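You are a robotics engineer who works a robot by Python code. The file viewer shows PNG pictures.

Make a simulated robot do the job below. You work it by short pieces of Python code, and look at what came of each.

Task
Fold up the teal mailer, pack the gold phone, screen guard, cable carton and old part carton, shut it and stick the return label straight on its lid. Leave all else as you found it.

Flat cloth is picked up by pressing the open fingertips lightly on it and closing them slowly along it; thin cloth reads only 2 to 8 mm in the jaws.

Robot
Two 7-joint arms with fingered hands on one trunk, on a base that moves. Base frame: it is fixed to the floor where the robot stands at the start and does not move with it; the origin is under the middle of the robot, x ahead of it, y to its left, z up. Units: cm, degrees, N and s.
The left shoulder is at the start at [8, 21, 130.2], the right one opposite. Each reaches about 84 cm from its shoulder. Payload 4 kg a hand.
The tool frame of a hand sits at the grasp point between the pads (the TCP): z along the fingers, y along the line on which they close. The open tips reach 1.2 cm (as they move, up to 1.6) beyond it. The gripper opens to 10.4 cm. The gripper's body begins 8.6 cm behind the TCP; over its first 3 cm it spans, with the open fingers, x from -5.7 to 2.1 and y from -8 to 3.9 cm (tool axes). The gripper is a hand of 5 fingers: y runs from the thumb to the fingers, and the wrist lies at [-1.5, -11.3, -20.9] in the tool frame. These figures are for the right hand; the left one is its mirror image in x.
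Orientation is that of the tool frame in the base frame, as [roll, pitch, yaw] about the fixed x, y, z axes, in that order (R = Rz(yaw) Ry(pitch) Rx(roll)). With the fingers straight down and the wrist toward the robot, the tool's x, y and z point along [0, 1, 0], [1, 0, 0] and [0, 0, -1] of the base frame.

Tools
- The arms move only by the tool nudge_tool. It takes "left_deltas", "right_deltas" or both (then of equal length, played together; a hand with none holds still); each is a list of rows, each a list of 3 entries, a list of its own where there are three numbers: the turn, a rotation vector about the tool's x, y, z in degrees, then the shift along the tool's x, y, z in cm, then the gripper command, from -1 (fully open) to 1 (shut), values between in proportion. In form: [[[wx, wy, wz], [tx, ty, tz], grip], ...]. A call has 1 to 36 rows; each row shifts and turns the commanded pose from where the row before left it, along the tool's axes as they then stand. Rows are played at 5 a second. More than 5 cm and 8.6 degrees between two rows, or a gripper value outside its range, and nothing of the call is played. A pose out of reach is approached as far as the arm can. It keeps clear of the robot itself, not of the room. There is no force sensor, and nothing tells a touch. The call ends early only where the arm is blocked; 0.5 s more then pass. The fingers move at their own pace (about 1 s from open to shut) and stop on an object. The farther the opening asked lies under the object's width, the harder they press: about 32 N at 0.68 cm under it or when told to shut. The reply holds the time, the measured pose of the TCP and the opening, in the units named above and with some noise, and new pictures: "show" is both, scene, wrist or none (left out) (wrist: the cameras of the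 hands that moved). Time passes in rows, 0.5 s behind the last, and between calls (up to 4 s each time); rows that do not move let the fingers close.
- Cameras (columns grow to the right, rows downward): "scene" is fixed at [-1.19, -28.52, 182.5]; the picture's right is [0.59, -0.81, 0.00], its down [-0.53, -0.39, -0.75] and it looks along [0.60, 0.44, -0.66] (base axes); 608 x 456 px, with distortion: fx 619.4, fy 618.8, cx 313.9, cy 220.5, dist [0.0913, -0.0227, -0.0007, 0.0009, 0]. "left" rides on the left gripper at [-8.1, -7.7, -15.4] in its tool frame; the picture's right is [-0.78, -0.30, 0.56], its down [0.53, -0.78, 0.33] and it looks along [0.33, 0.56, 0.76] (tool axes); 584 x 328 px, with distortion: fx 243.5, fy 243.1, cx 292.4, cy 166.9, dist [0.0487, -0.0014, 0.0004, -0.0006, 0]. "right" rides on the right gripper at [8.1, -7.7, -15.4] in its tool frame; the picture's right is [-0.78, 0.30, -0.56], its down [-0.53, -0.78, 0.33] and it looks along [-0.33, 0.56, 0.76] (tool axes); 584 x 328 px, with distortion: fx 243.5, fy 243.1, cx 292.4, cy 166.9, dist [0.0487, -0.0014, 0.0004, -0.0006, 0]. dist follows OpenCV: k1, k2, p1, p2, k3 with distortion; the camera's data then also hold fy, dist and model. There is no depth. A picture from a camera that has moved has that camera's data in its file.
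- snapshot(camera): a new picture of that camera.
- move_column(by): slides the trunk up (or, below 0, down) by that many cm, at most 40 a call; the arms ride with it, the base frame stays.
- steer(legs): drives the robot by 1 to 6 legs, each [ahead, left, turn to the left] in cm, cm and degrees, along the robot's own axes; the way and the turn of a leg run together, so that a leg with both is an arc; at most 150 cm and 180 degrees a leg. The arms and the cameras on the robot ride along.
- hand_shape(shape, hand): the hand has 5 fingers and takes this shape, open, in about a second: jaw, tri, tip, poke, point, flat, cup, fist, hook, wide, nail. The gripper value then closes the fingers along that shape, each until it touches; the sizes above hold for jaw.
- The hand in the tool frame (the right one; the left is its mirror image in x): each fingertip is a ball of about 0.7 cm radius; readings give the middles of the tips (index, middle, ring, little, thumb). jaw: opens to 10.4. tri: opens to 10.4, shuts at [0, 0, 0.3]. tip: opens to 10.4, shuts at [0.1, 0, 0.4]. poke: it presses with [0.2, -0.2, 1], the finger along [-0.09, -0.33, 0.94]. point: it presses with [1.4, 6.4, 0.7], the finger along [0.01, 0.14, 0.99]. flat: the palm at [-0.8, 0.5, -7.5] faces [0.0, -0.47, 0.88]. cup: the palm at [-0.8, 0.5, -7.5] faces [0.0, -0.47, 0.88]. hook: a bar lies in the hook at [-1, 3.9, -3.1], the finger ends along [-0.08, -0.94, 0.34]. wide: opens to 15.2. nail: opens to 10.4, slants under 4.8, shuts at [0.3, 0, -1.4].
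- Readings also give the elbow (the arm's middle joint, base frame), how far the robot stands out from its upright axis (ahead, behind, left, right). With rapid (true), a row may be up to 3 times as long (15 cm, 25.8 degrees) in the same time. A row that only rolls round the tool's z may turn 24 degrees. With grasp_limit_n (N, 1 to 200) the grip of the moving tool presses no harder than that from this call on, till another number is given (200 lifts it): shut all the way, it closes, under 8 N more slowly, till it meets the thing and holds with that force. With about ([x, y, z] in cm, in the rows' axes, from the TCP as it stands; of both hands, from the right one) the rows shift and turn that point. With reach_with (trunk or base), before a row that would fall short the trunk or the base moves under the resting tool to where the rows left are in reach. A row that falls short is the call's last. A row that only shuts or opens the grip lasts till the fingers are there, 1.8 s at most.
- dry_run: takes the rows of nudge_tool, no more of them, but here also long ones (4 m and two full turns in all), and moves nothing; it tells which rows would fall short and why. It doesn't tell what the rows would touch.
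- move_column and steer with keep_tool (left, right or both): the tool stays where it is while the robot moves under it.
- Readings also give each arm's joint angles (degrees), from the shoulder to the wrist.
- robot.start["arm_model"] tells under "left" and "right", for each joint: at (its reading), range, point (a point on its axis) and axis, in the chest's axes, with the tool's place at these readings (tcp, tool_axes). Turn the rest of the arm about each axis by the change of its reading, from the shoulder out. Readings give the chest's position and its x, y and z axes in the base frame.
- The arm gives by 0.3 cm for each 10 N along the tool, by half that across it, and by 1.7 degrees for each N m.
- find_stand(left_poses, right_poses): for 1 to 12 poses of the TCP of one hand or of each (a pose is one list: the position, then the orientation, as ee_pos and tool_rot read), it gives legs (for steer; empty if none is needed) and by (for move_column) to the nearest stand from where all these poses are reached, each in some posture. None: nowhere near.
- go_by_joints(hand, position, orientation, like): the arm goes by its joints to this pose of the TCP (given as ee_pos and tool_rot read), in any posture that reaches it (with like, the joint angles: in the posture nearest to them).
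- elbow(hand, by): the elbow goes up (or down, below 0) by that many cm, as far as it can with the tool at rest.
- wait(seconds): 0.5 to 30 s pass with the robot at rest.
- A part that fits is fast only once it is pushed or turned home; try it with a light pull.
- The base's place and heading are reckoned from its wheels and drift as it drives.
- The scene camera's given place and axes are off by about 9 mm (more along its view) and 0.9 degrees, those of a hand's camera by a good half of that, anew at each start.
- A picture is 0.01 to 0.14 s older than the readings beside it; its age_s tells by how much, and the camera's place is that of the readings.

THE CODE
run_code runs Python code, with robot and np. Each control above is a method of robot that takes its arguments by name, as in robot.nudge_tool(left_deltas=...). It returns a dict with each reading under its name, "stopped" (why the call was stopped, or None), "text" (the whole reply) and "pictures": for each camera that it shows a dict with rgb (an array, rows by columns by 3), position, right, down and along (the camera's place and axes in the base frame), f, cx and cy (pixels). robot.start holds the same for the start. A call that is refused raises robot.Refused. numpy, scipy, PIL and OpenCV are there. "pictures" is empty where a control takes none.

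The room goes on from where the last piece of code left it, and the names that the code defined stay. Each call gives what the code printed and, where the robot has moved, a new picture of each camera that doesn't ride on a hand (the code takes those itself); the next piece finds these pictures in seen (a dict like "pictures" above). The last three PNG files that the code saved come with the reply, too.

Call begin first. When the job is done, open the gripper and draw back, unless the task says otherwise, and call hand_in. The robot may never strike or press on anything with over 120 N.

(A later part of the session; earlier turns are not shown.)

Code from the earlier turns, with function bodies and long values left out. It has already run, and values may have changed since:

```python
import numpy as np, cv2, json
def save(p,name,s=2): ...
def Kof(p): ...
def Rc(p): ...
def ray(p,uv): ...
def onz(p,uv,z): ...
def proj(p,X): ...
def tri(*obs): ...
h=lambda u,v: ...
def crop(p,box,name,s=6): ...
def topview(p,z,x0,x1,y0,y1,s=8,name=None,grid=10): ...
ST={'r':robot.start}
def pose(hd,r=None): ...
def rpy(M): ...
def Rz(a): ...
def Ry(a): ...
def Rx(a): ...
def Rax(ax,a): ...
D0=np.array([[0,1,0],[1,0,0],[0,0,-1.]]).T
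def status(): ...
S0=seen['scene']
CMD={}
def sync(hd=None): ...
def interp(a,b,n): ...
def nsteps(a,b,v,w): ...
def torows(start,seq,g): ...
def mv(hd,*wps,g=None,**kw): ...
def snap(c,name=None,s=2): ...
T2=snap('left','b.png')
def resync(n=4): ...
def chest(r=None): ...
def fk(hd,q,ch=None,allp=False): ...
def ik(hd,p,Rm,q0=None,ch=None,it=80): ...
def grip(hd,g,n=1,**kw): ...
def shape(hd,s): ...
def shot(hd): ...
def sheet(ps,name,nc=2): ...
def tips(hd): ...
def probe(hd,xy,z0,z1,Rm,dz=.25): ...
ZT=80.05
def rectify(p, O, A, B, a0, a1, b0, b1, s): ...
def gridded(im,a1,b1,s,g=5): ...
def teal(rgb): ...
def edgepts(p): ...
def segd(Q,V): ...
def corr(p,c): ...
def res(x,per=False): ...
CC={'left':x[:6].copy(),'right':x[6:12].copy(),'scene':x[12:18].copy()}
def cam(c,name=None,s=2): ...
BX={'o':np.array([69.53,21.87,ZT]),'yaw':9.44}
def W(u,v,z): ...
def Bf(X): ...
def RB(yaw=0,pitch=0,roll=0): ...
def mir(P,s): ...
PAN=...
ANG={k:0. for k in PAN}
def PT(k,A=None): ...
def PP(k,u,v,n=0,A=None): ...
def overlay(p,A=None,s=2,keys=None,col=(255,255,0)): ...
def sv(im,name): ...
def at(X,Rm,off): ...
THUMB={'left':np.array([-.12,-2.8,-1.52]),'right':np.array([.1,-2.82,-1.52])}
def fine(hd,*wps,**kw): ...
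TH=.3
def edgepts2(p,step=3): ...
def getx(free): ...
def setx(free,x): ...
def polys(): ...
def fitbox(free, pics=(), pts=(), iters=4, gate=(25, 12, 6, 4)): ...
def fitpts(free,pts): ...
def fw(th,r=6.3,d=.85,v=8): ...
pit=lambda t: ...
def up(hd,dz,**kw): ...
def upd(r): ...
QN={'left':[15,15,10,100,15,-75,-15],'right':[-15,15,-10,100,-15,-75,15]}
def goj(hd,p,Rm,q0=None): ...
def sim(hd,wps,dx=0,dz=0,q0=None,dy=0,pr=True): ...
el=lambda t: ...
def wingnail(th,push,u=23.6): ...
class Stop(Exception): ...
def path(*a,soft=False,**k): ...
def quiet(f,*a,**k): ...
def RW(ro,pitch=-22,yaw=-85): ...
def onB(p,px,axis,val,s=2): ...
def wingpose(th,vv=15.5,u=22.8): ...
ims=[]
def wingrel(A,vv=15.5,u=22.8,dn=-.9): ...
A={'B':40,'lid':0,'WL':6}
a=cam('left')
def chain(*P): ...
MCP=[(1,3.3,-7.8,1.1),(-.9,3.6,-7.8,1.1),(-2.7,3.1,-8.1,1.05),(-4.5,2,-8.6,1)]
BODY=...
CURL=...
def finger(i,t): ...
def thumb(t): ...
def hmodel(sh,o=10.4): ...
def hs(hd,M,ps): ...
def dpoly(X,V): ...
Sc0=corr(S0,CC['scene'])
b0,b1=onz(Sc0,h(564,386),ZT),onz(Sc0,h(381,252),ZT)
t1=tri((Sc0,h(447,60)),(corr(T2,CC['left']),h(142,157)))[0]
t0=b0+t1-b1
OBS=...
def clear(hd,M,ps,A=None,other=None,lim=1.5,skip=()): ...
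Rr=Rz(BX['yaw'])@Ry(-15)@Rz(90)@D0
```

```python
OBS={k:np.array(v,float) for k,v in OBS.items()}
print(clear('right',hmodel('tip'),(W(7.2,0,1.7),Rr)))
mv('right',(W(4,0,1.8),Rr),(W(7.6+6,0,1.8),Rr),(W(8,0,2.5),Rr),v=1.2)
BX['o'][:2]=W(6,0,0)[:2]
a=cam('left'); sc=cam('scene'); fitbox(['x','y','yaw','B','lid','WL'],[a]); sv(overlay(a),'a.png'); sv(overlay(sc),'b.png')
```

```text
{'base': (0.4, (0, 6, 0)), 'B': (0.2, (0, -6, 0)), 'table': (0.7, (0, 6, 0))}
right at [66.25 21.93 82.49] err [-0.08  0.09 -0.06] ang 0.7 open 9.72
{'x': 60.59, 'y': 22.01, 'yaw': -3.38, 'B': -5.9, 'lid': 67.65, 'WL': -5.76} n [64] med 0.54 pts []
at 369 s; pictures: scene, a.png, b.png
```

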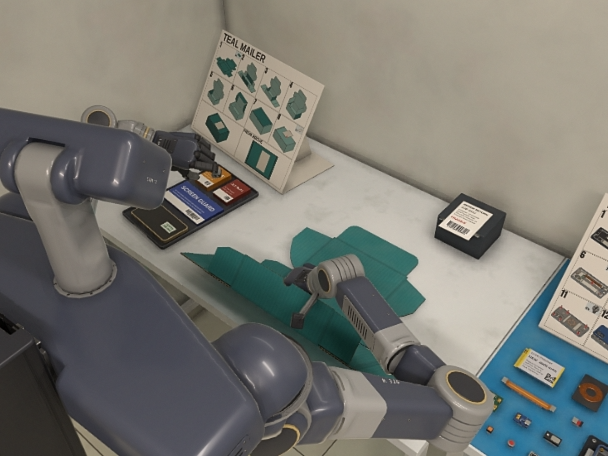

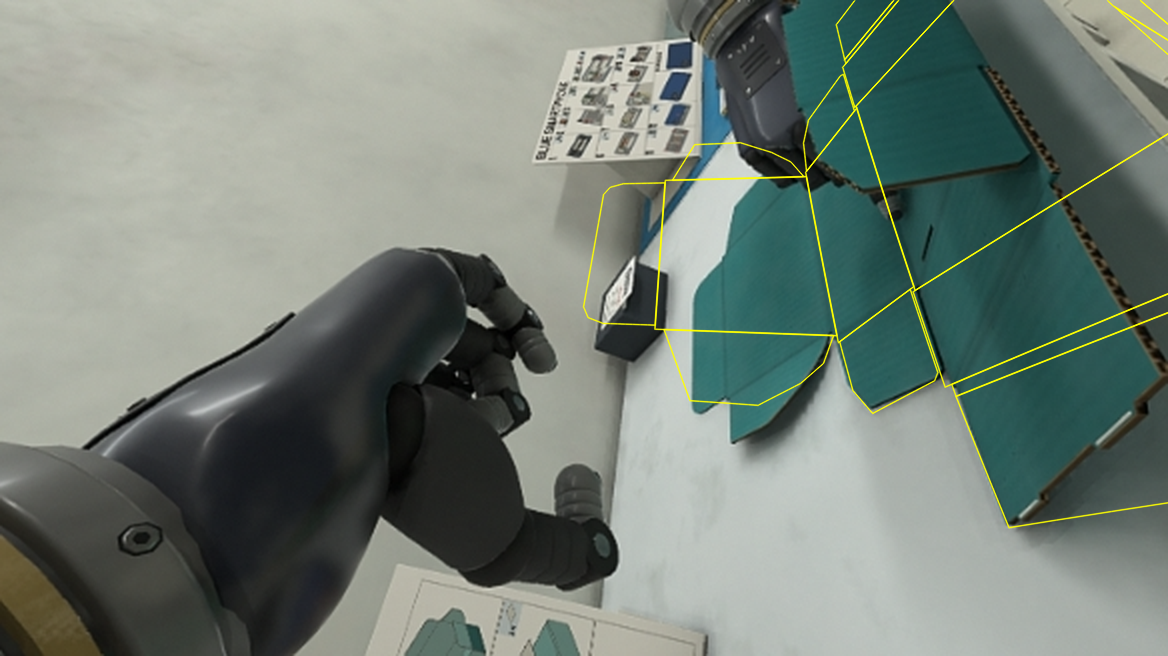

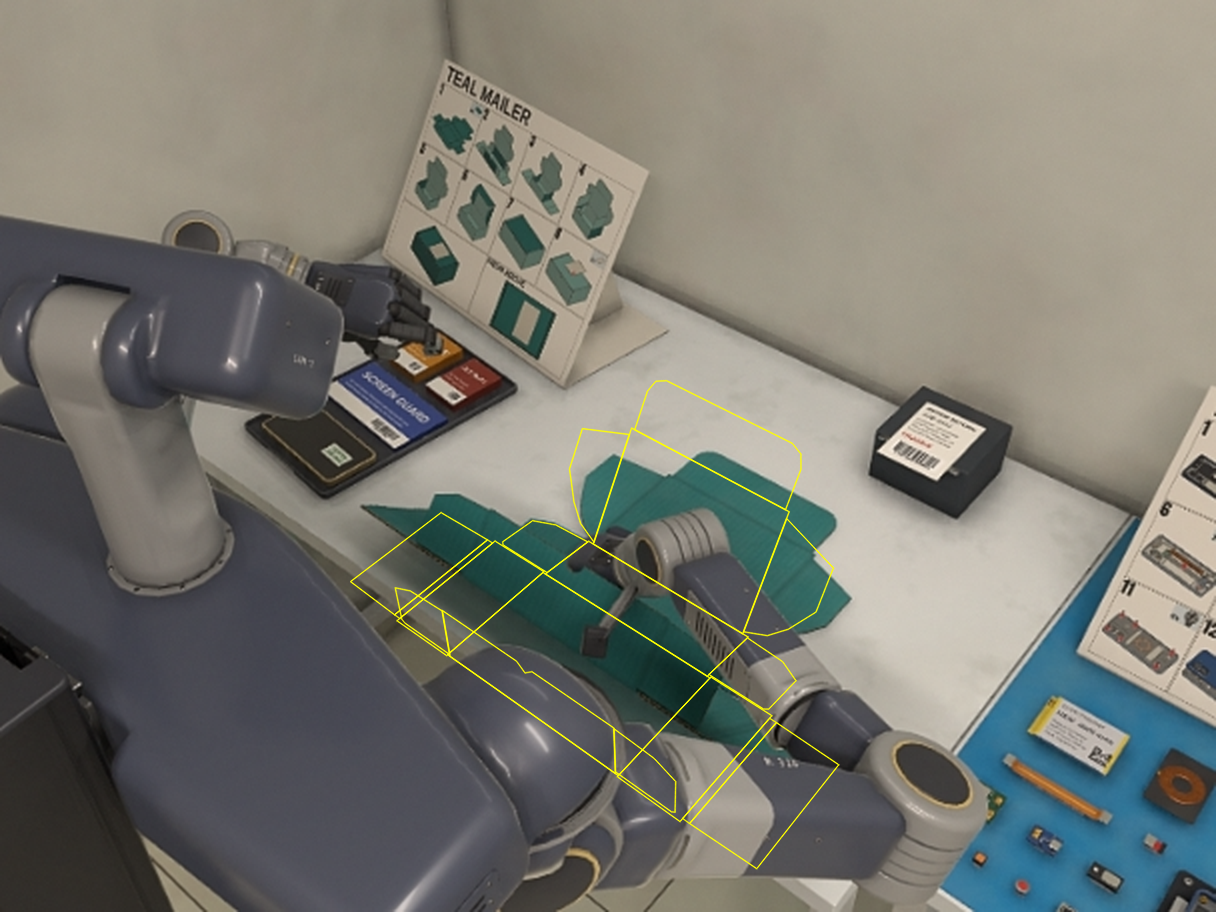

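```python
ANG.update(B=40,lid=0,WL=12)
Rr=Rz(BX['yaw'])@Ry(-12)@Rz(90)@D0
mv('right',(W(5.3,0,2.3),Rr),(W(5.0,0,1.5),Rr),(W(1,-1,1.6),Rr),v=.6)
fine('right',(W(1,-1,1.5),Rr))
mv('right',(W(1,-1,.35),Rr),v=.5); print(Bf(tips('right')[[0,4]]))
a=cam('left'); sc=cam('scene'); fitbox(['x','y','yaw','B','lid','WL'],[a]); sv(overlay(a),'a.png'); sv(overlay(sc),'b.png')
```

```text
right at [61.44 20.96 81.35] err [-0.09  0.01 -0.3 ] ang 0.3 open 9.33
right at [61.5  20.82 81.56] err [-0.03 -0.13  0.01] ang 0.3 open 9.33
right at [61.38 20.96 80.98] err [-0.15  0.01  0.58] ang 0.3 open 9.2
[[ 1.    4.91  0.8 ]
 [ 0.88 -7.04  0.84]]
{'x': 59.49, 'y': 22.3, 'yaw': -3.97, 'B': 42.34, 'lid': -6.0, 'WL': 12.85} n [114] med 0.29 pts []
at 377 s; pictures: scene, a.png, b.png
```

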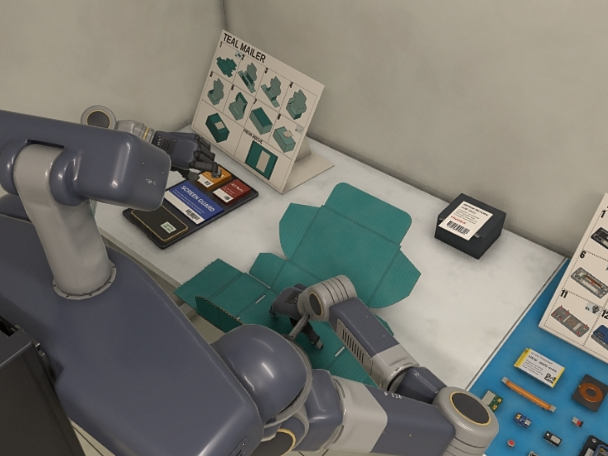

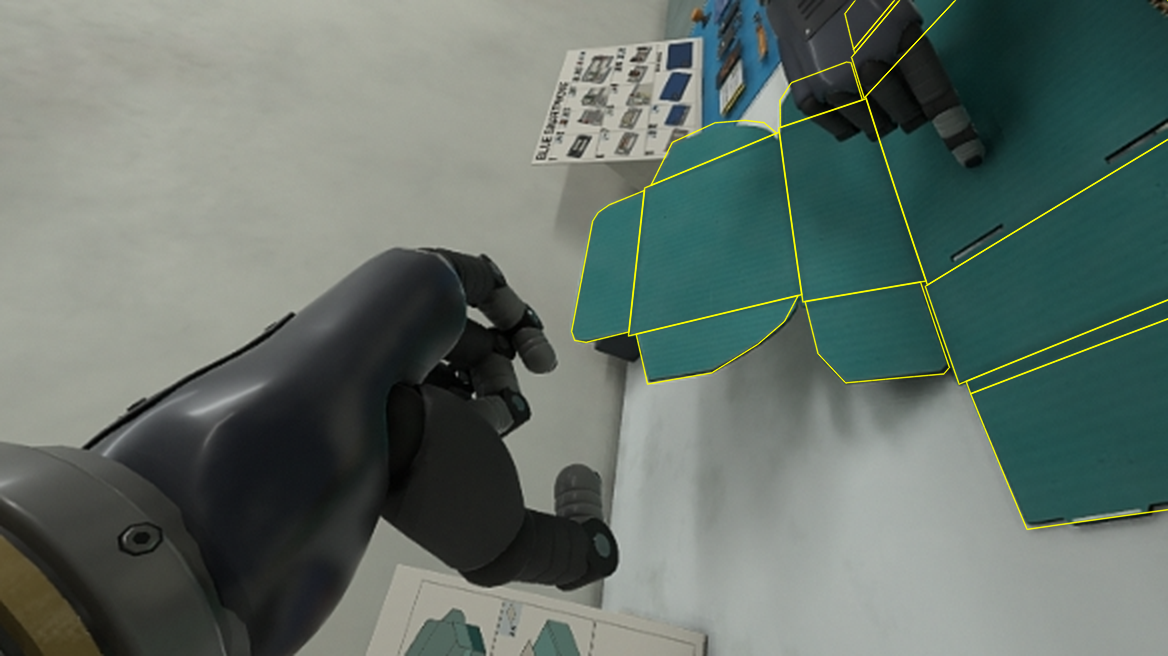

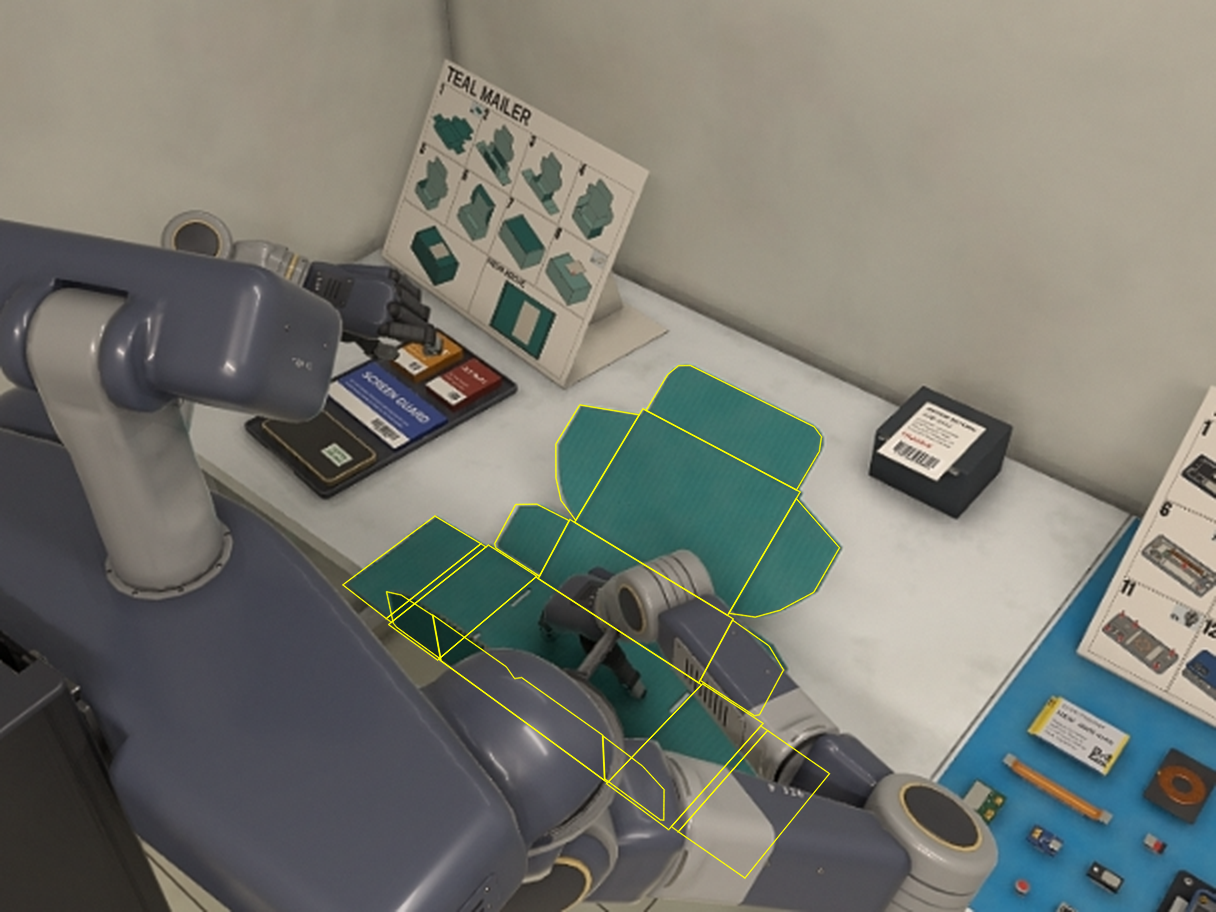

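```python
PT_OFF={'left':np.array([-1.3,6.1,.2]),'right':np.array([1.3,6.1,.2])}
Mp=hmodel('point'); Mp2=Mp[np.linalg.norm(Mp[:,:3]-[1.3,6.1,.2],axis=1)>1.6]
def backpose(th,ro,pitch,yaw,r=10.5,v=8.5):
    A={'B':th,'lid':(.28*el(th)-3) if r>7.4 else -3}
    X=PP('lid' if r>7.4 else 'B',7.35+r,v,-.85,A)
    Rm=Rz(BX['yaw'])@Ry(ro)@Rz(yaw)@Ry(pitch)@D0
    return at(X,Rm,PT_OFF['left']),A
oth=(hmodel('tip'),pose('right'))
for th in (42,70,105):
    best=[]
    for dro in (-10,0,10,20):
        for pitch in (-25,-35,-45):
            for yaw in (-85,-95,-105):
                ro=90-th+dro; ps,A=backpose(th,ro,pitch,yaw)
                c=clear('left',Mp2,ps,A,oth,lim=9); m=min((v[0]+(0 if k in PAN else -2)) for k,v in c.items())
                best.append((m,ro,pitch,yaw,ps,A))
    best.sort(key=lambda t:-t[0])
    for m,ro,pitch,yaw,ps,A in best[:5]:
        q,e,elb=ik('left',*ps); print(th,round(m,1),ro,pitch,yaw,np.round(q),round(e,1),np.round(elb),clear('left',Mp2,ps,A,oth,lim=3))
```

```text
42 0.2 38 -25 -105 [  11.   69.  -40.    3.   97. -107.  -87.] 7.2 [ 53.  50. 104.] {'lid': (0.2, (-1, 5, -2)), 'WL': (0.3, (-1, 5, -2))}
42 0.2 48 -25 -95 [  12.   69.  -39.    3.   97. -107.  -74.] 5.8 [ 53.  50. 103.] {'lid': (0.2, (-1, 5, -2)), 'WL': (0.3, (-1, 5, -2))}
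42 0.2 68 -25 -85 [  12.   68.  -39.    3.   97. -108.  -52.] 5.5 [ 53.  50. 103.] {'lid': (0.5, (-1, 5, -2)), 'WL': (0.2, (-2, 3, -3)), 'table': (2.5, (4, 2, -5))}
42 0.0 38 -25 -95 [  11.   70.  -39.    3.   96. -105.  -82.] 4.6 [ 53.  50. 104.] {'lid': (-0.0, (-1, 5, -2)), 'WL': (-0.0, (-1, 5, -3))}
42 -0.1 58 -25 -85 [  12.   69.  -39.    3.   95. -107.  -60.] 4.4 [ 53.  50. 104.] {'lid': (0.2, (-1, 5, -2)), 'WL': (-0.1, (-2, 3, -3))}
70 1.0 40 -25 -105 [  11.   71. -105.    3.  163. -114.  -85.] 4.1 [ 54.  51. 107.] {'lid': (1.0, (-1, 5, -2)), 'BeL': (3.0, (-2, 1, -3)), 'WL': (1.0, (-1, 5, -2))}
70 0.8 30 -25 -105 [  10.   71.  -27.    3.   84. -114.  -92.] 3.0 [ 54.  49. 104.] {'lid': (0.8, (-1, 5, -2)), 'WL': (0.8, (-1, 5, -2))}
70 0.7 30 -35 -105 [  12.   67.  -20.    3.   86. -114.  -91.] 3.0 [ 53.  49. 102.] {'lid': (0.7, (-1, 5, -2)), 'BeL': (2.2, (-2, 1, -3)), 'WL': (0.7, (-1, 5, -2))}
70 0.7 40 -25 -95 [  12.   70.  -40.    3.   98. -113.  -79.] 1.6 [ 53.  50. 104.] {'lid': (0.7, (-1, 5, -2)), 'BeL': (3.0, (-2, 1, -3)), 'WL': (0.8, (-1, 5, -2))}
70 0.6 40 -35 -95 [  14.   66.  -37.    3.  103. -112.  -79.] 1.0 [ 52.  51. 102.] {'lid': (0.6, (-1, 5, -2)), 'BeL': (2.0, (-2, 1, -3)), 'WL': (0.6, (-2, 3, -3))}
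105 1.0 5 -25 -105 [  27.   55.  -42.   48.   96. -109.  -89.] 0.0 [47. 55. 97.] {'lid': (1.0, (-1, 5, -2)), 'BeL': (2.9, (-2, 1, -3)), 'WL': (1.0, (-1, 5, -2))}
105 0.9 5 -35 -105 [  26.   53.  -40.   40.  102. -110.  -94.] 0.0 [47. 55. 97.] {'B': (2.9, (-2, 1, -3)), 'lid': (0.9, (-1, 5, -2)), 'BeL': (2.0, (-2, 1, -3)), 'WL': (0.9, (-1, 5, -2))}
105 0.8 -5 -25 -105 [  31.   52.  -42.   57.   94. -106.  -93.] 0.0 [46. 56. 96.] {'lid': (0.8, (-1, 5, -2)), 'WL': (0.8, (-1, 5, -2))}
105 0.8 -5 -35 -105 [  29.   51.  -40.   48.  100. -108.  -99.] 0.0 [46. 55. 96.] {'lid': (0.8, (-1, 5, -2)), 'BeL': (2.2, (-2, 1, -3)), 'WL': (0.8, (-1, 5, -2))}
105 0.8 5 -25 -95 [  34.   48.  -41.   62.   93. -104.  -79.] 0.0 [44. 56. 95.] {'lid': (0.8, (-1, 5, -2)), 'BeL': (3.0, (-2, 1, -3)), 'WL': (0.8, (-1, 5, -2))}
at 377 s; pictures: none, as the robot has not moved
```

```python
Mj=hmodel('jaw'); JI={'left':np.array([-.6,5.9,.4]),'right':np.array([.6,5.9,.4])}
def jawback(th,phi,lam,dl,r=11.5,v=8.0):
    A={'B':th,'lid':.25*el(th)-4}
    t=np.radians(phi); er=np.array([np.cos(t),0,np.sin(t)]); en=np.array([-np.sin(t),0,np.cos(t)]); ev=np.array([0,1.,0])
    f=-np.cos(np.radians(lam))*ev-np.sin(np.radians(lam))*er; yb=-en
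    a=np.radians(17.6+dl); z=np.cos(a)*f-np.sin(a)*yb; y=np.sin(a)*f+np.cos(a)*yb
    return A,Rz(BX['yaw'])@np.stack([np.cross(y,z),y,z],1)
def jawpose(th,phi,lam,dl,r=11.5,v=8.):
    A,Rm=jawback(th,phi,lam,-dl); ps=at(PP('lid',7.35+r,v,-.85,A),Rm,JI['left'])
    X,_=hs('left',Mj,ps); t=np.radians(th); en=Rz(BX['yaw'])@np.array([-np.sin(t),0,np.cos(t)])
    m=(Mj[:,1]>4.5)&(Mj[:,2]>-1.5)&(Bf(X[:,:3])[:,1]<10.6)
    dB=(X[m,:3]-W(7.35,0,.15))@en; Rl=Rz(BX['yaw'])@PT('lid',A)[0]; dL=(X[m,:3]-PP('lid',14.75,0,0,A))@Rl[:,2]
    d=(np.minimum(dB,dL)+X[m,3]+.15).max()
    return (ps[0]-d*en,Rm),A
q=None
for th,phi,lam,dl in [(42,45,15,8),(42,45,25,8),(60,62,20,8),(80,80,20,8),(105,100,25,8),(120,105,25,8),(135,112,25,8)]:
    ps,A=jawpose(th,phi,lam,dl); q,e,elb=ik('left',*ps,q if q is not None else QN['left']); print(th,lam,np.round(q),round(e,1),np.round(elb),np.round(ps[0]),clear('left',Mj,ps,{**A},oth,lim=2.5))
```

```text
42 15 [  -3.   41.   28.   64.   44. -110.   41.] 0.0 [45. 41. 92.] [72. 31. 91.] {'B': (0.5, (4, 6, -2)), 'lid': (0.0, (-1, 6, 0)), 'BeL': (0.0, (4, 5, -4)), 'WL': (-0.5, (0, 1, -9))}
42 25 [  -1.   47.   23.   59.   39. -113.   38.] 0.0 [47. 42. 94.] [72. 31. 92.] {'B': (0.7, (3, 6, 0)), 'lid': (0.0, (-1, 6, 0)), 'BeL': (0.7, (4, 6, -2)), 'WL': (-0.8, (0, 1, -9))}
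60 20 [  -5.   33.   29.   80.   48. -109.   31.] 0.0 [42. 41. 90.] [69. 31. 93.] {'B': (0.6, (4, 6, -2)), 'lid': (-0.0, (1, 6, 0)), 'BeL': (0.4, (4, 5, -3)), 'WL': (-0.7, (0, 1, -9))}
80 20 [  -9.   21.   33.   94.   58. -103.   18.] 0.0 [35. 41. 87.] [64. 31. 92.] {'B': (0.5, (4, 6, -2)), 'lid': (-0.0, (1, 6, 0)), 'BeL': (0.3, (4, 5, -3)), 'WL': (-0.9, (0, 1, -9))}
105 25 [-12.   4.  35. 106.  70. -91.  -2.] 0.0 [27. 42. 86.] [60. 32. 91.] {'F': (1.7, (0, -6, 0)), 'B': (0.6, (3, 6, 0)), 'lid': (-0.0, (3, 6, 0)), 'FeL': (2.0, (0, -6, 0)), 'BeL': (0.5, (4, 6, -2)), 'WL': (-1.3, (0, 1, -9))}
120 25 [-13.  -4.  36. 108.  76. -86. -10.] 0.0 [23. 43. 86.] [57. 32. 89.] {'F': (0.4, (0, -6, 0)), 'B': (0.7, (4, 6, -2)), 'lid': (-0.0, (3, 6, 0)), 'FeL': (0.7, (0, -6, 0)), 'BeL': (0.4, (4, 6, -2)), 'WL': (-0.1, (2, 1, -9))}
135 25 [-13. -12.  34. 107.  85. -80. -23.] 0.0 [19. 44. 87.] [55. 32. 87.] {'F': (2.2, (0, -6, 0)), 'B': (0.7, (4, 6, -2)), 'lid': (-0.0, (3, 6, 0)), 'FeL': (0.9, (0, -4, -6)), 'BeL': (0.4, (4, 6, -2)), 'WL': (-0.9, (0, -3, -8))}
at 377 s; pictures: none, as the robot has not moved
```

```python
shape('left','jaw')
JP=lambda th:jawpose(th,min(th+3,100+(th-100)*.35),15+10*np.clip((th-60)/60,0,1),8,10.5,8.7)
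for th in (36,42,60,80,105): ps,A=JP(th); print(th,clear('left',Mj,ps,A if th>40 else None,oth,lim=1.2))
ps,A=JP(36); ev=Rz(BX['yaw'])[:,1]
pre=(ps[0]+ev*11+[0,0,1],ps[1]); print(clear('left',Mj,pre,None,oth,lim=4))
wps=[(pre[0]+[-4,2,10],pre[1]),pre,(ps[0]+ev*5,ps[1]),ps]
print(mv('left',*wps,dry=True))
fine('left',*wps[:2]); mv('left',*wps[2:],v=1.5); a=cam('left'); sv(overlay(a,keys=['WL','lid','B','base','BeL']),'a.png'); status()
```

```text
36 {'B': (0.9, (3, 6, 0)), 'lid': (0.7, (-1, 6, 0)), 'BeL': (-0.3, (4, 4, -5)), 'WL': (0.1, (0, 1, -9))}
42 {'B': (0.1, (3, 6, 0)), 'lid': (0.0, (-1, 6, 0)), 'BeL': (-0.7, (4, 4, -5)), 'WL': (-0.2, (-1, 3, -8))}
60 {'B': (0.1, (3, 6, 0)), 'lid': (-0.0, (1, 6, 0)), 'BeL': (-0.7, (4, 4, -5)), 'WL': (-0.1, (-1, 3, -8))}
80 {'B': (0.1, (3, 6, 0)), 'lid': (-0.0, (1, 6, 0)), 'BeL': (-0.5, (4, 5, -4)), 'WL': (-0.1, (-1, 3, -8))}
105 {'F': (0.9, (0, -6, 0)), 'B': (0.0, (3, 6, 0)), 'lid': (-0.0, (3, 6, 0)), 'FeL': (1.0, (0, -6, 0)), 'BeL': (-0.2, (4, 5, -3)), 'WL': (-0.5, (0, 1, -9))}
{'BeL': (2.9, (3, 6, 0)), 'WL': (3.5, (-1, 6, 0)), 'table': (3.2, (4, 6, -2))}
every row is in reach
left fingertips at the last pose, as now bent (base frame): [[76.4, 30.1, 86.1], [75.2, 30.5, 85.0], [74.2, 31.3, 84.0], [73.5, 33.6, 83.3], [69.3, 32.6, 94.9]]
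left at [73.5  42.62 91.25] err [0.09 0.04 0.08] ang 0.2 open 10.31
left at [72.61 31.75 90.23] err [-0.04  0.15  0.06] ang 0.2 open 10.31
left [72.61, 31.75, 90.23] [-92.5, 37.4, 156.8] jaw open 10.31 q [37.7, 45.3, -45.8, 62.5, 90.2, -88.5, 53.6] elb [42.89, 56.0, 94.04]
right [61.63, 20.78, 81.01] [-179.5, 12.2, 176.4] tip open 9.45 q [39.6, 62.9, -100.2, 102.5, 64.6, -48.8, -25.6] elb [47.07, -18.17, 102.9]
base [19.21, 21.04, -0.1] chest [19.93, 21.3, 116.14] t 387.4
at 388 s; pictures: scene, a.png
```

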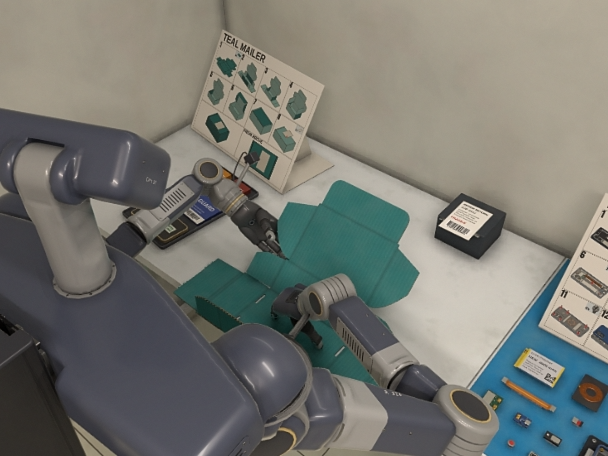

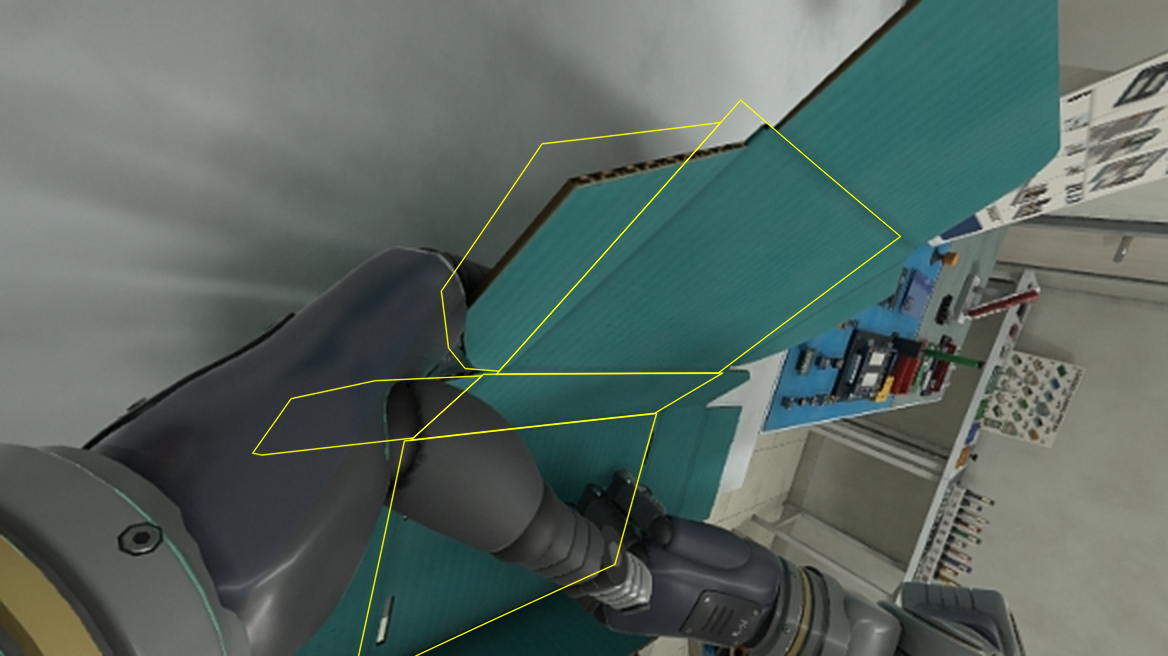

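```python
p,Rm=CMD['right']; Rr=Rz(BX['yaw'])@Ry(-30)@Rz(90)@D0
tipc=p+Rm@[0,0,.25]; psr=at(tipc,Rr,[0,0,.25])
print(clear('right',hmodel('tip'),psr,{'B':105,'lid':5}))
mv('right',psr,w=4); print(Bf(tips('right')[[0,4]]))
ims=[]
for ths in ((42,50,58),(66,74,82),(90,98,105)):
    quiet(mv,'left',*[JP(t)[0] for t in ths],v=1.2); a=cam('left'); ims.append(overlay(a,JP(ths[-1])[1],s=1,keys=['WL','lid','B','base'])); print(ST['r']['left_fingertips'][:3],Bf(tips('right')[[0,4]]).ravel(),ST['r']['left_elbow'])
ims.append(overlay(cam('right'),JP(105)[1],s=1,keys=['WL','lid','B','base']))
sheet(ims,'a.png',2)
```

```text
{'base': (-0.9, (0, -6, 0)), 'B': (1.4, (-4, 2, -5)), 'lid': (1.4, (-4, 2, -5)), 'table': (-0.7, (0, 6, 0))}
right at [61.21 20.78 80.95] err [-0.24 -0.18  0.58] ang 0.6 open 9.47
[[ 1.81  4.63  0.78]
 [ 1.98 -7.38  1.  ]]
[[-0.66, 5.85, 0.2], [1.11, 5.74, 0.36], [2.75, 5.97, 0.05]] [ 1.94  4.55  0.67  1.98 -7.37  1.01] [36.15, 54.73, 90.15]
[[-0.58, 5.87, 0.32], [1.11, 5.74, 0.36], [2.75, 5.97, 0.05]] [ 1.71  4.73  0.76  1.97 -7.29  1.12] [29.95, 49.49, 87.07]
[[-0.57, 5.82, 0.24], [1.11, 5.74, 0.36], [2.75, 5.97, 0.05]] [ 1.76  4.73  0.86  1.89 -7.26  1.01] [25.99, 42.61, 85.87]
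at 397 s; pictures: scene, a.png
```

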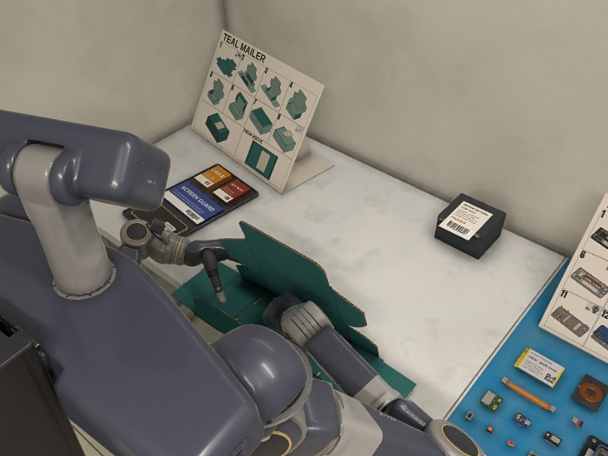

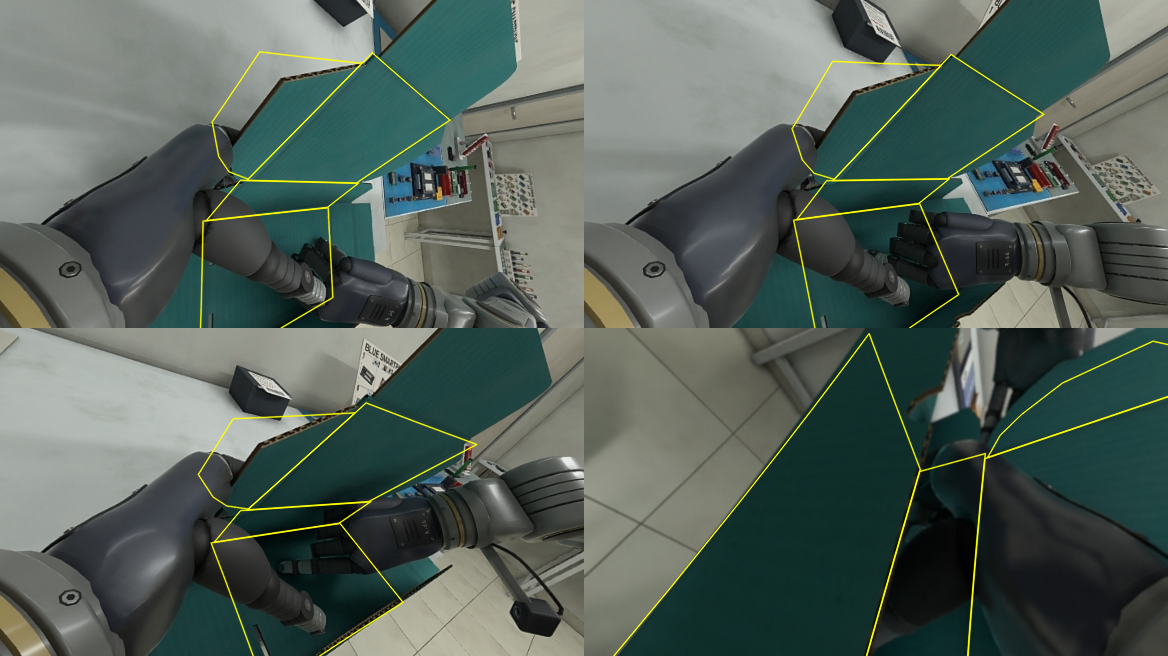

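```python
quiet(mv,'left',*[JP(t)[0] for t in (95,85,75,65,58)],v=1.5)
a=cam('left'); ANG.update(B=66,lid=-3,WL=20); fitbox(['B','lid','WL'],[a]); sv(overlay(a),'a.png')
o_=BX['o'].copy(); BX['o']=W(6,0,0)
res_=[]; A135={'B':135,'lid':4}; L135=(Mj,JP(135)[0])
for yaw in (0,15,30,45):
  for pitch in (-20,-10,0):
    for roll in (0,10):
      for u in (-3.5,-2,-.5):
        for v in (-1,3):
            Rm=RB(yaw,pitch,roll); ps=at(W(u,v,.9),Rm,[-.25,5.9,.4]); c=clear('right',Mj,ps,A135,L135,lim=9,skip=('base','table'))
            res_.append((min(x[0] for x in c.values()),yaw,pitch,roll,u,v,ps))
res_.sort(key=lambda t:-t[0])
for r_ in res_[:14]:
    q,e,elb=ik('right',*r_[6],[20,30,-60,120,30,-70,0]); print(r_[:6],np.round(q),round(e,1),np.round(elb),clear('right',Mj,r_[6],A135,L135,lim=1.5))
BX['o']=o_
```

```text
{'B': 78.11, 'lid': -22.28, 'WL': 20.0} n [39] med 1.53 pts []
(0.1, 0, -10, 0, -0.5, -1) [ 17.   6. -69. 109. -32. -84.  54.] 0.0 [29. -1. 86.] {'base': (-0.1, (1, 6, 0)), 'F': (0.1, (-4, 1, -9)), 'lid': (0.5, (-1, 4, -8)), 'tuck': (1.0, (-2, -9, -18)), 'table': (-1.8, (0, -6, 0))}
(0.1, 0, -10, 0, -0.5, 3) [ -0.  16. -63. 103. -28. -90.  63.] 0.0 [34. -1. 87.] {'base': (-0.1, (1, 6, 0)), 'F': (0.1, (0, 1, -9)), 'lid': (0.5, (-1, 4, -8)), 'tuck': (1.0, (-2, -9, -18)), 'table': (-1.8, (0, -6, 0))}
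(0.1, 15, -10, 0, -2, -1) [ 36. -19. -65. 117. -27. -62.  12.] 0.0 [17.  6. 88.] {'base': (-0.1, (1, 6, 0)), 'F': (0.1, (-4, 1, -9)), 'lid': (1.2, (-4, 1, -9)), 'tuck': (1.5, (-2, -9, -18)), 'table': (0.2, (1, 6, 0))}
(0.1, 15, -10, 0, -2, 3) [ 23.  -0. -71. 112. -27. -73.  36.] 0.0 [25. -0. 86.] {'base': (-0.1, (1, 6, 0)), 'F': (0.1, (-4, 1, -9)), 'lid': (1.2, (-4, 1, -9)), 'tuck': (1.5, (-2, -9, -18)), 'table': (-1.8, (0, -6, 0))}
(0.1, 15, -10, 0, -0.5, -1) [ 36. -12. -66. 115. -24. -65.  16.] 0.0 [20.  4. 87.] {'base': (-0.1, (1, 6, 0)), 'F': (0.1, (0, 1, -9)), 'lid': (0.2, (-4, 1, -9)), 'tuck': (0.3, (-2, -9, -18)), 'table': (-1.8, (0, -6, 0))}
(0.1, 15, -10, 0, -0.5, 3) [ 20.   4. -68. 110. -23. -74.  37.] 0.0 [28. -1. 86.] {'base': (-0.1, (1, 6, 0)), 'F': (0.1, (0, 1, -9)), 'lid': (0.2, (-4, 1, -9)), 'tuck': (0.3, (-2, -9, -18)), 'table': (-1.8, (0, -6, 0))}
(0.1, 15, -10, 10, -0.5, -1) [ 41. -17. -60. 117.  -8. -60.   3.] 0.0 [18.  6. 88.] {'base': (-0.2, (-1, 6, 0)), 'F': (0.3, (0, 1, -9)), 'lid': (0.2, (-1, 4, -8)), 'tuck': (0.1, (-2, -9, -18)), 'table': (-1.7, (0, -6, 0))}
(0.1, 30, -10, 0, -2, -1) [ 43. -20. -58. 119.  -2. -63. -19.] 0.0 [18.  8. 88.] {'base': (-0.1, (1, 6, 0)), 'F': (0.1, (0, 1, -9)), 'lid': (0.2, (-4, 1, -9)), 'tuck': (0.3, (-2, -9, -18)), 'WR': (1.3, (-4, -2, -11)), 'table': (-1.8, (0, -6, 0))}
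(0.1, 30, -10, 10, -2, -1) [ 49. -17. -55. 117.  14. -68. -24.] 0.0 [19.  8. 88.] {'base': (-0.2, (-1, 6, 0)), 'F': (0.1, (0, 1, -9)), 'lid': (0.1, (-4, 1, -9)), 'tuck': (0.2, (-2, -6, -15)), 'FeR': (0.7, (-4, -2, -11)), 'WR': (0.8, (-4, -2, -11)), 'table': (-1.7, (0, -6, 0))}
(-0.0, 0, -10, 0, -2, -1) [ 20.   3. -73. 111. -35. -84.  53.] 0.0 [27. -1. 86.] {'base': (-0.1, (1, 6, 0)), 'F': (-0.0, (-4, 2, -8)), 'lid': (1.5, (-1, 4, -8)), 'table': (0.2, (1, 6, 0))}
(-0.0, 0, -10, 0, -2, 3) [  0.  15. -65. 104. -30. -92.  64.] 0.0 [34. -1. 87.] {'base': (-0.1, (1, 6, 0)), 'F': (-0.0, (-4, 2, -8)), 'lid': (1.5, (-1, 4, -8)), 'table': (-1.8, (0, -6, 0))}
(-0.2, 0, 0, 10, -3.5, -1) [ 22.   1. -64. 117. -19. -85.  47.] 0.0 [26. -0. 86.] {'base': (-0.2, (-1, 6, 0)), 'F': (-0.2, (-4, 2, -8)), 'lid': (1.1, (0, 1, -9)), 'tuck': (0.0, (-2, -6, -15)), 'table': (0.1, (-1, 6, 0))}
(-0.2, 0, 0, 10, -3.5, 3) [  7.  12. -61. 111. -16. -90.  60.] 0.0 [32. -1. 87.] {'base': (-0.2, (-1, 6, 0)), 'F': (-0.2, (-4, 2, -8)), 'lid': (1.1, (0, 1, -9)), 'tuck': (0.0, (-2, -6, -15)), 'table': (0.1, (-1, 6, 0))}
(-0.3, 0, 0, 0, -3.5, -1) [  8.  13. -63. 112. -20. -98.  54.] 0.0 [32. -1. 87.] {'base': (-0.1, (1, 6, 0)), 'F': (0.2, (-4, 3, -7)), 'lid': (1.1, (0, 1, -9)), 'tuck': (-0.3, (-2, -6, -15)), 'table': (0.2, (1, 6, 0))}
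at 402 s; pictures: scene, a.png
```

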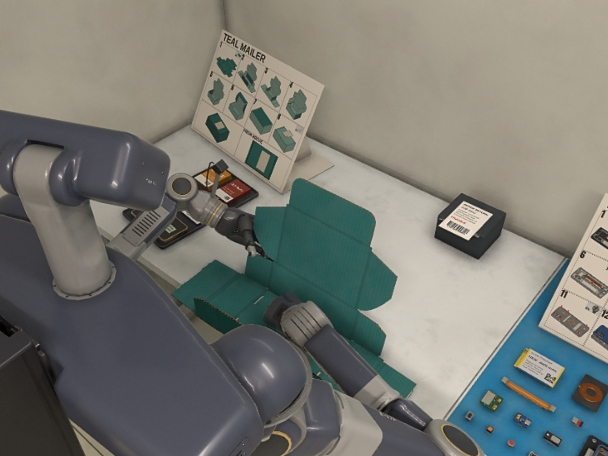

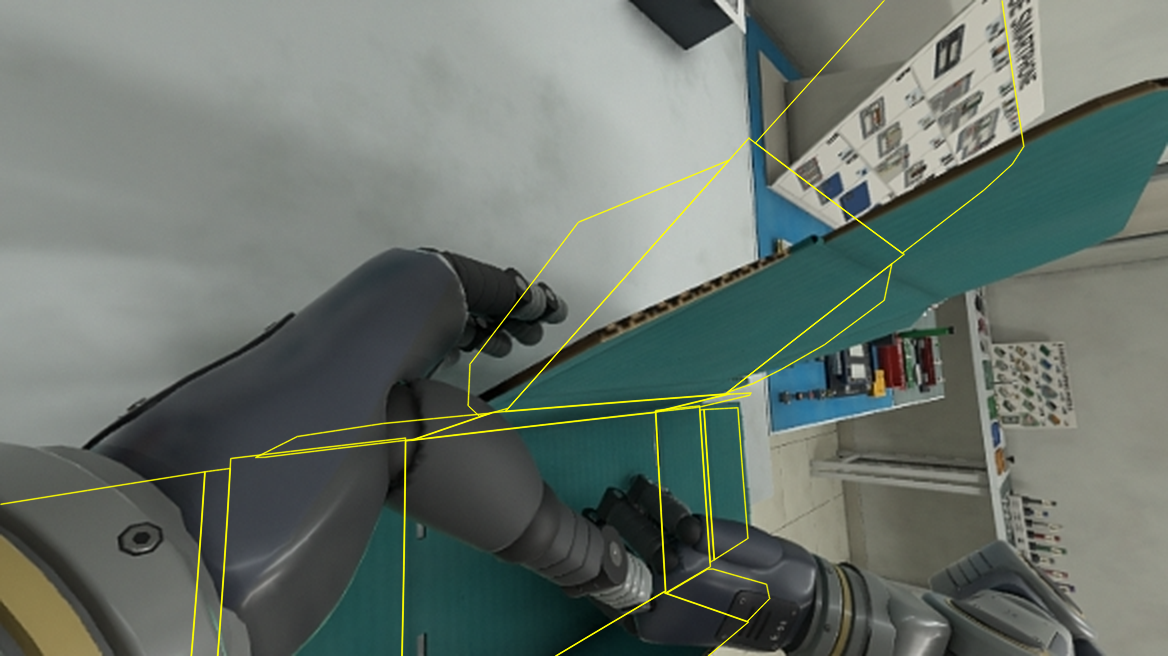

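```python
sc=corr(seen['scene'],CC['scene']); ANG.update(B=70,lid=0,WL=15)
fitpts(['B','lid','WL'],[(a,'lid',(29.4,10.4),(818,238)),(a,'WL',(26.29,16.94),(603,335)),(a,'BeR',(13.02,-18.2),(747,372))])
fitbox(['B','lid','WL','WR','tuck'],[sc]); sv(overlay(sc),'b.png')
p,Rm=CMD['right']; mv('right',(p+[0,0,1.5],Rm),v=1); mv('right',(W(-2,-2,11),RB(80)),v=2)
upd(robot.steer(legs=[[-5,0,0]],keep_tool='both')); resync(2)
shape('right','jaw')
Rh=RB(12,-10); hold=lambda z,u=-1.5,v=2:at(W(u,v,z),Rh,[-.25,5.9,.4])
print(mv('right',hold(11),hold(.5),dry=True))
mv('right',hold(11)); a=cam('right'); sv(overlay(a),'a.png'); status()
```

```text
{'B': 66.3, 'lid': 10.4, 'WL': 19.2} [-0.7 -1.1 -3.   1.4 -1.2  5.2]
{'B': 68.27, 'lid': 6.9, 'WL': 22.1, 'WR': -3.4, 'tuck': -2.39} n [148] med 0.53 pts []
right at [61.45 21.   81.93] err [-0.    0.04  0.06] ang 0.5 open 9.94
right at [57.33 20.28 90.98] err [-0.03 -0.17 -0.07] ang 0.3 open 10.37
every row is in reach
right fingertips at the last pose, as now bent (base frame): [[57.7, 25.2, 80.5], [57.7, 23.4, 80.4], [57.9, 21.8, 80.7], [57.1, 20.1, 82.0], [46.3, 22.9, 78.6]]
right at [52.19 23.77 90.51] err [-0.09 -0.06  0.09] ang 0.4 open 10.17
left [68.63, 31.98, 91.57] [-105.3, 57.5, 147.0] jaw open 10.17 q [43.5, 39.4, -45.4, 73.9, 89.6, -81.0, 38.0] elb [34.58, 55.92, 91.8]
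right [52.19, 23.77, 90.51] [170.3, 0.0, 97.8] jaw open 10.17 q [9.8, 53.0, -89.2, 124.4, 6.8, -111.2, 81.0] elb [45.85, -5.53, 97.78]
base [14.43, 21.19, 0.2] chest [17.1, 21.54, 116.02] t 413.4
at 413 s; pictures: scene, b.png, a.png
```

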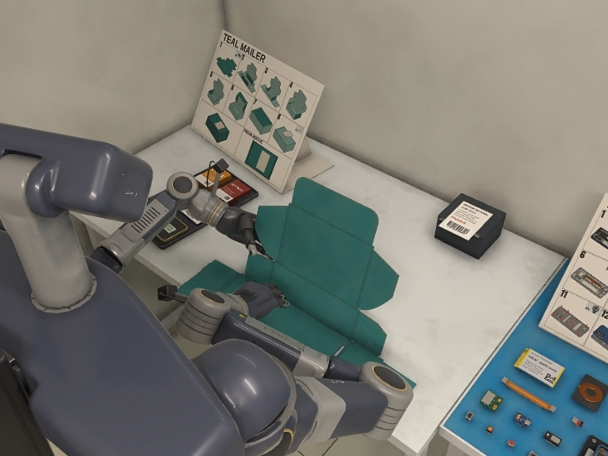

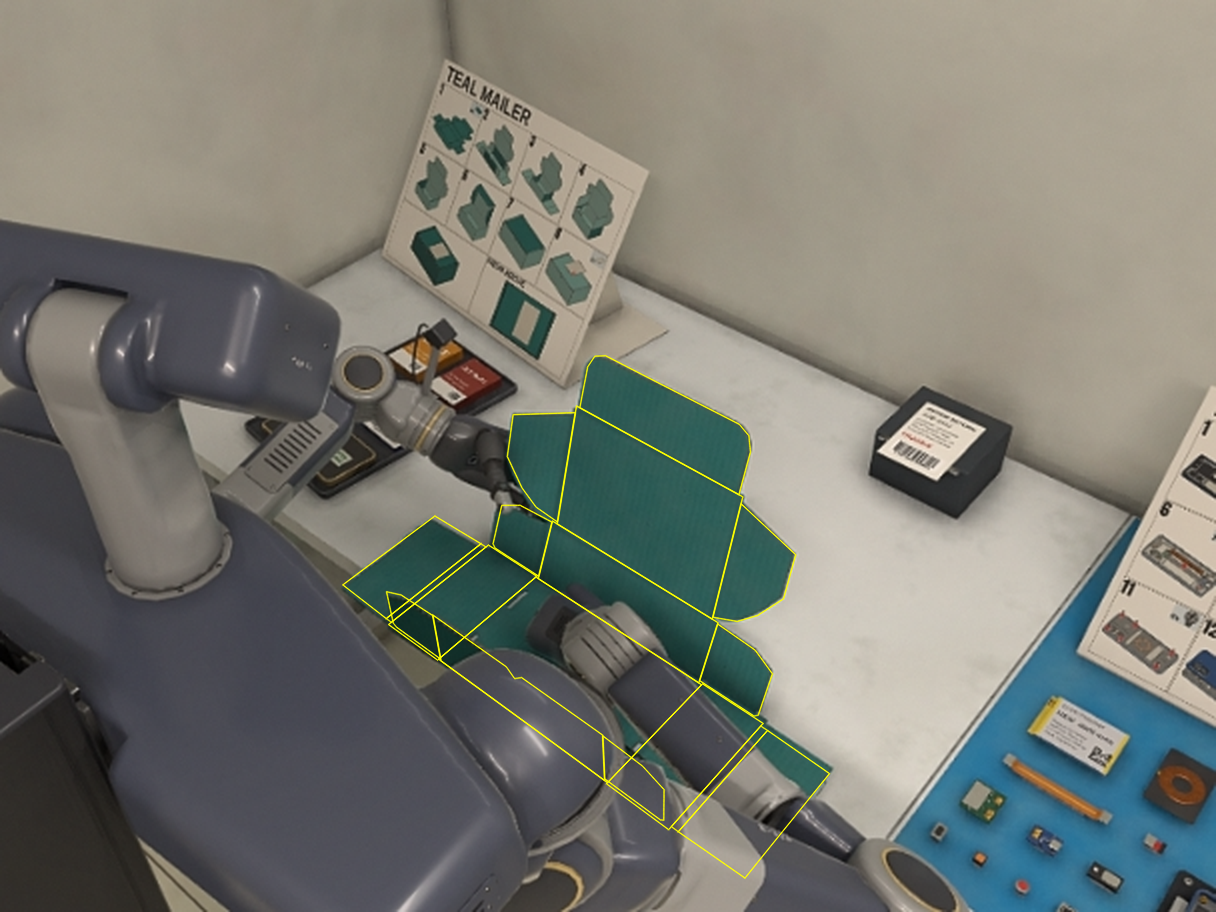

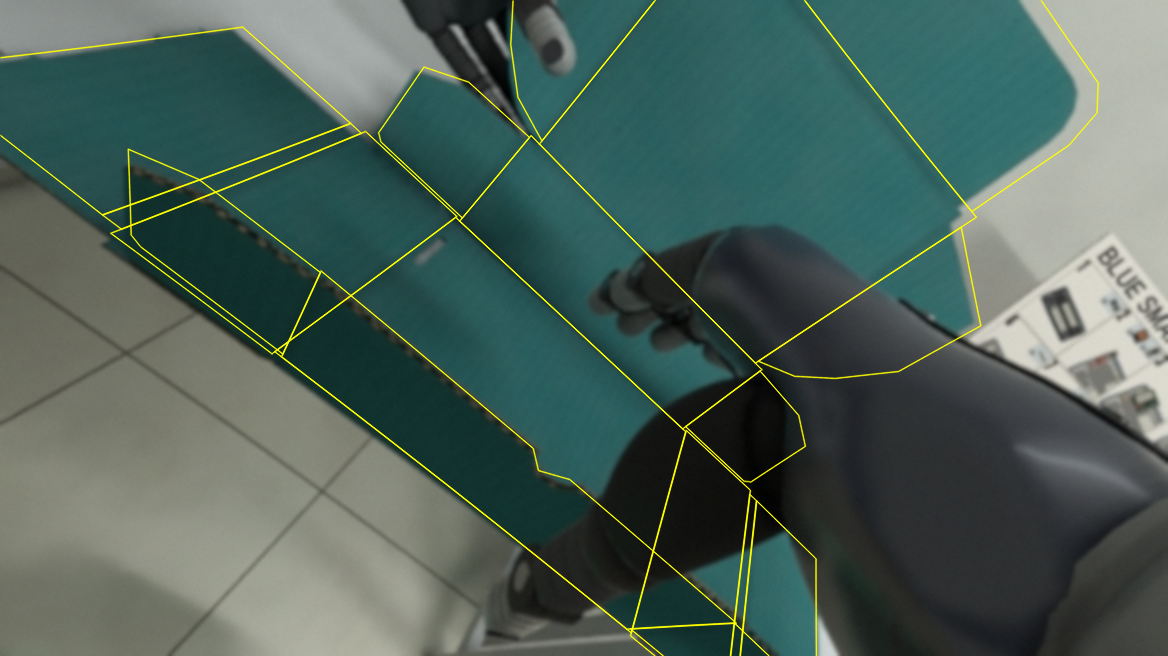

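```python
fitbox(['x','y','yaw','B','lid'],[a]); 
fine('right',hold(3)); mv('right',hold(.3),v=.6); print(Bf(tips('right')[:3]))
def jawback(th,phi,lam,dl,r=11.5,v=8.0):
    A={'B':th,'lid':9,'WL':22}
    t=np.radians(phi); er=np.array([np.cos(t),0,np.sin(t)]); en=np.array([-np.sin(t),0,np.cos(t)]); ev=np.array([0,1.,0])
    f=-np.cos(np.radians(lam))*ev-np.sin(np.radians(lam))*er; yb=-en
    a=np.radians(17.6+dl); z=np.cos(a)*f-np.sin(a)*yb; y=np.sin(a)*f+np.cos(a)*yb
    return A,Rz(BX['yaw'])@np.stack([np.cross(y,z),y,z],1)
JP=lambda th:jawpose(th,min(th+3,100+(th-100)*.35),15+10*np.clip((th-60)/60,0,1),8,10.0,8.7)
oth=(Mj,pose('right'))
for th in (90,105,120,135): ps,A=JP(th); print(th,clear('left',Mj,ps,A,oth,lim=1.5))
print(mv('left',*[JP(t)[0] for t in (65,80,95,110,125,136)],dry=True))
ims=[]
for ths in ((65,75,85,95),(103,110,116)):
    quiet(mv,'left',*[JP(t)[0] for t in ths],v=1.2); a=cam('left'); ims.append(overlay(a,JP(ths[-1])[1],s=1,keys=['WL','lid','B','base'])); print(ST['r']['left_fingertips'][:3],Bf(tips('right')[[0,1]]).ravel(),ST['r']['left_elbow'])
    ims.append(overlay(cam('right'),JP(ths[-1])[1],s=1))
sheet(ims,'a.png',2)
```

```text
{'x': 59.25, 'y': 22.2, 'yaw': -2.88, 'B': 69.46, 'lid': 1.59} n [201] med 0.14 pts []
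right at [52.04 23.89 82.49] err [0.04 0.19 0.07] ang 0.6 open 10.17
right at [52.04 23.92 80.27] err [0.04 0.22 0.55] ang 1.1 open 10.17
[[-1.8   3.1   1.08]
 [-1.18  1.4   0.97]
 [-1.11 -0.18  1.35]]
90 {'B': (0.0, (3, 6, 0)), 'lid': (-0.0, (1, 6, 0)), 'BeL': (-0.7, (4, 5, -4)), 'WL': (0.1, (0, 1, -9))}
105 {'F': (0.8, (0, -6, 0)), 'B': (0.0, (3, 6, 0)), 'lid': (0.0, (3, 6, 0)), 'FeL': (0.9, (0, -6, 0)), 'BeL': (-0.5, (4, 5, -4)), 'WL': (0.2, (3, 6, 0))}
120 {'F': (-0.6, (0, -6, 0)), 'B': (0.0, (3, 6, 0)), 'lid': (0.0, (3, 6, 0)), 'FeL': (-0.7, (0, -6, -1)), 'BeL': (-0.2, (4, 5, -3)), 'WL': (0.0, (0, -3, -8))}
135 {'F': (1.1, (0, -6, 0)), 'B': (-0.0, (3, 6, 0)), 'lid': (-0.0, (3, 6, 0)), 'FeL': (-0.4, (0, -4, -6)), 'BeL': (-0.1, (4, 5, -3)), 'WL': (-1.0, (0, -4, -7))}
every row is in reach
left fingertips at the last pose, as now bent (base frame): [[61.0, 30.8, 88.5], [61.5, 31.4, 87.0], [62.3, 32.4, 85.9], [62.7, 34.8, 85.3], [50.3, 33.5, 84.3]]
[[-0.63, 5.86, 0.3], [1.11, 5.74, 0.36], [2.75, 5.97, 0.05]] [-1.78  3.12  1.13 -1.36  1.53  1.05] [24.0, 47.54, 86.16]
[[-0.59, 5.88, 0.29], [1.16, 5.89, 0.31], [2.68, 6.07, 0.03]] [-1.79  3.06  1.11 -1.36  1.46  1.03] [21.08, 42.78, 85.84]
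at 420 s; pictures: scene, a.png
```

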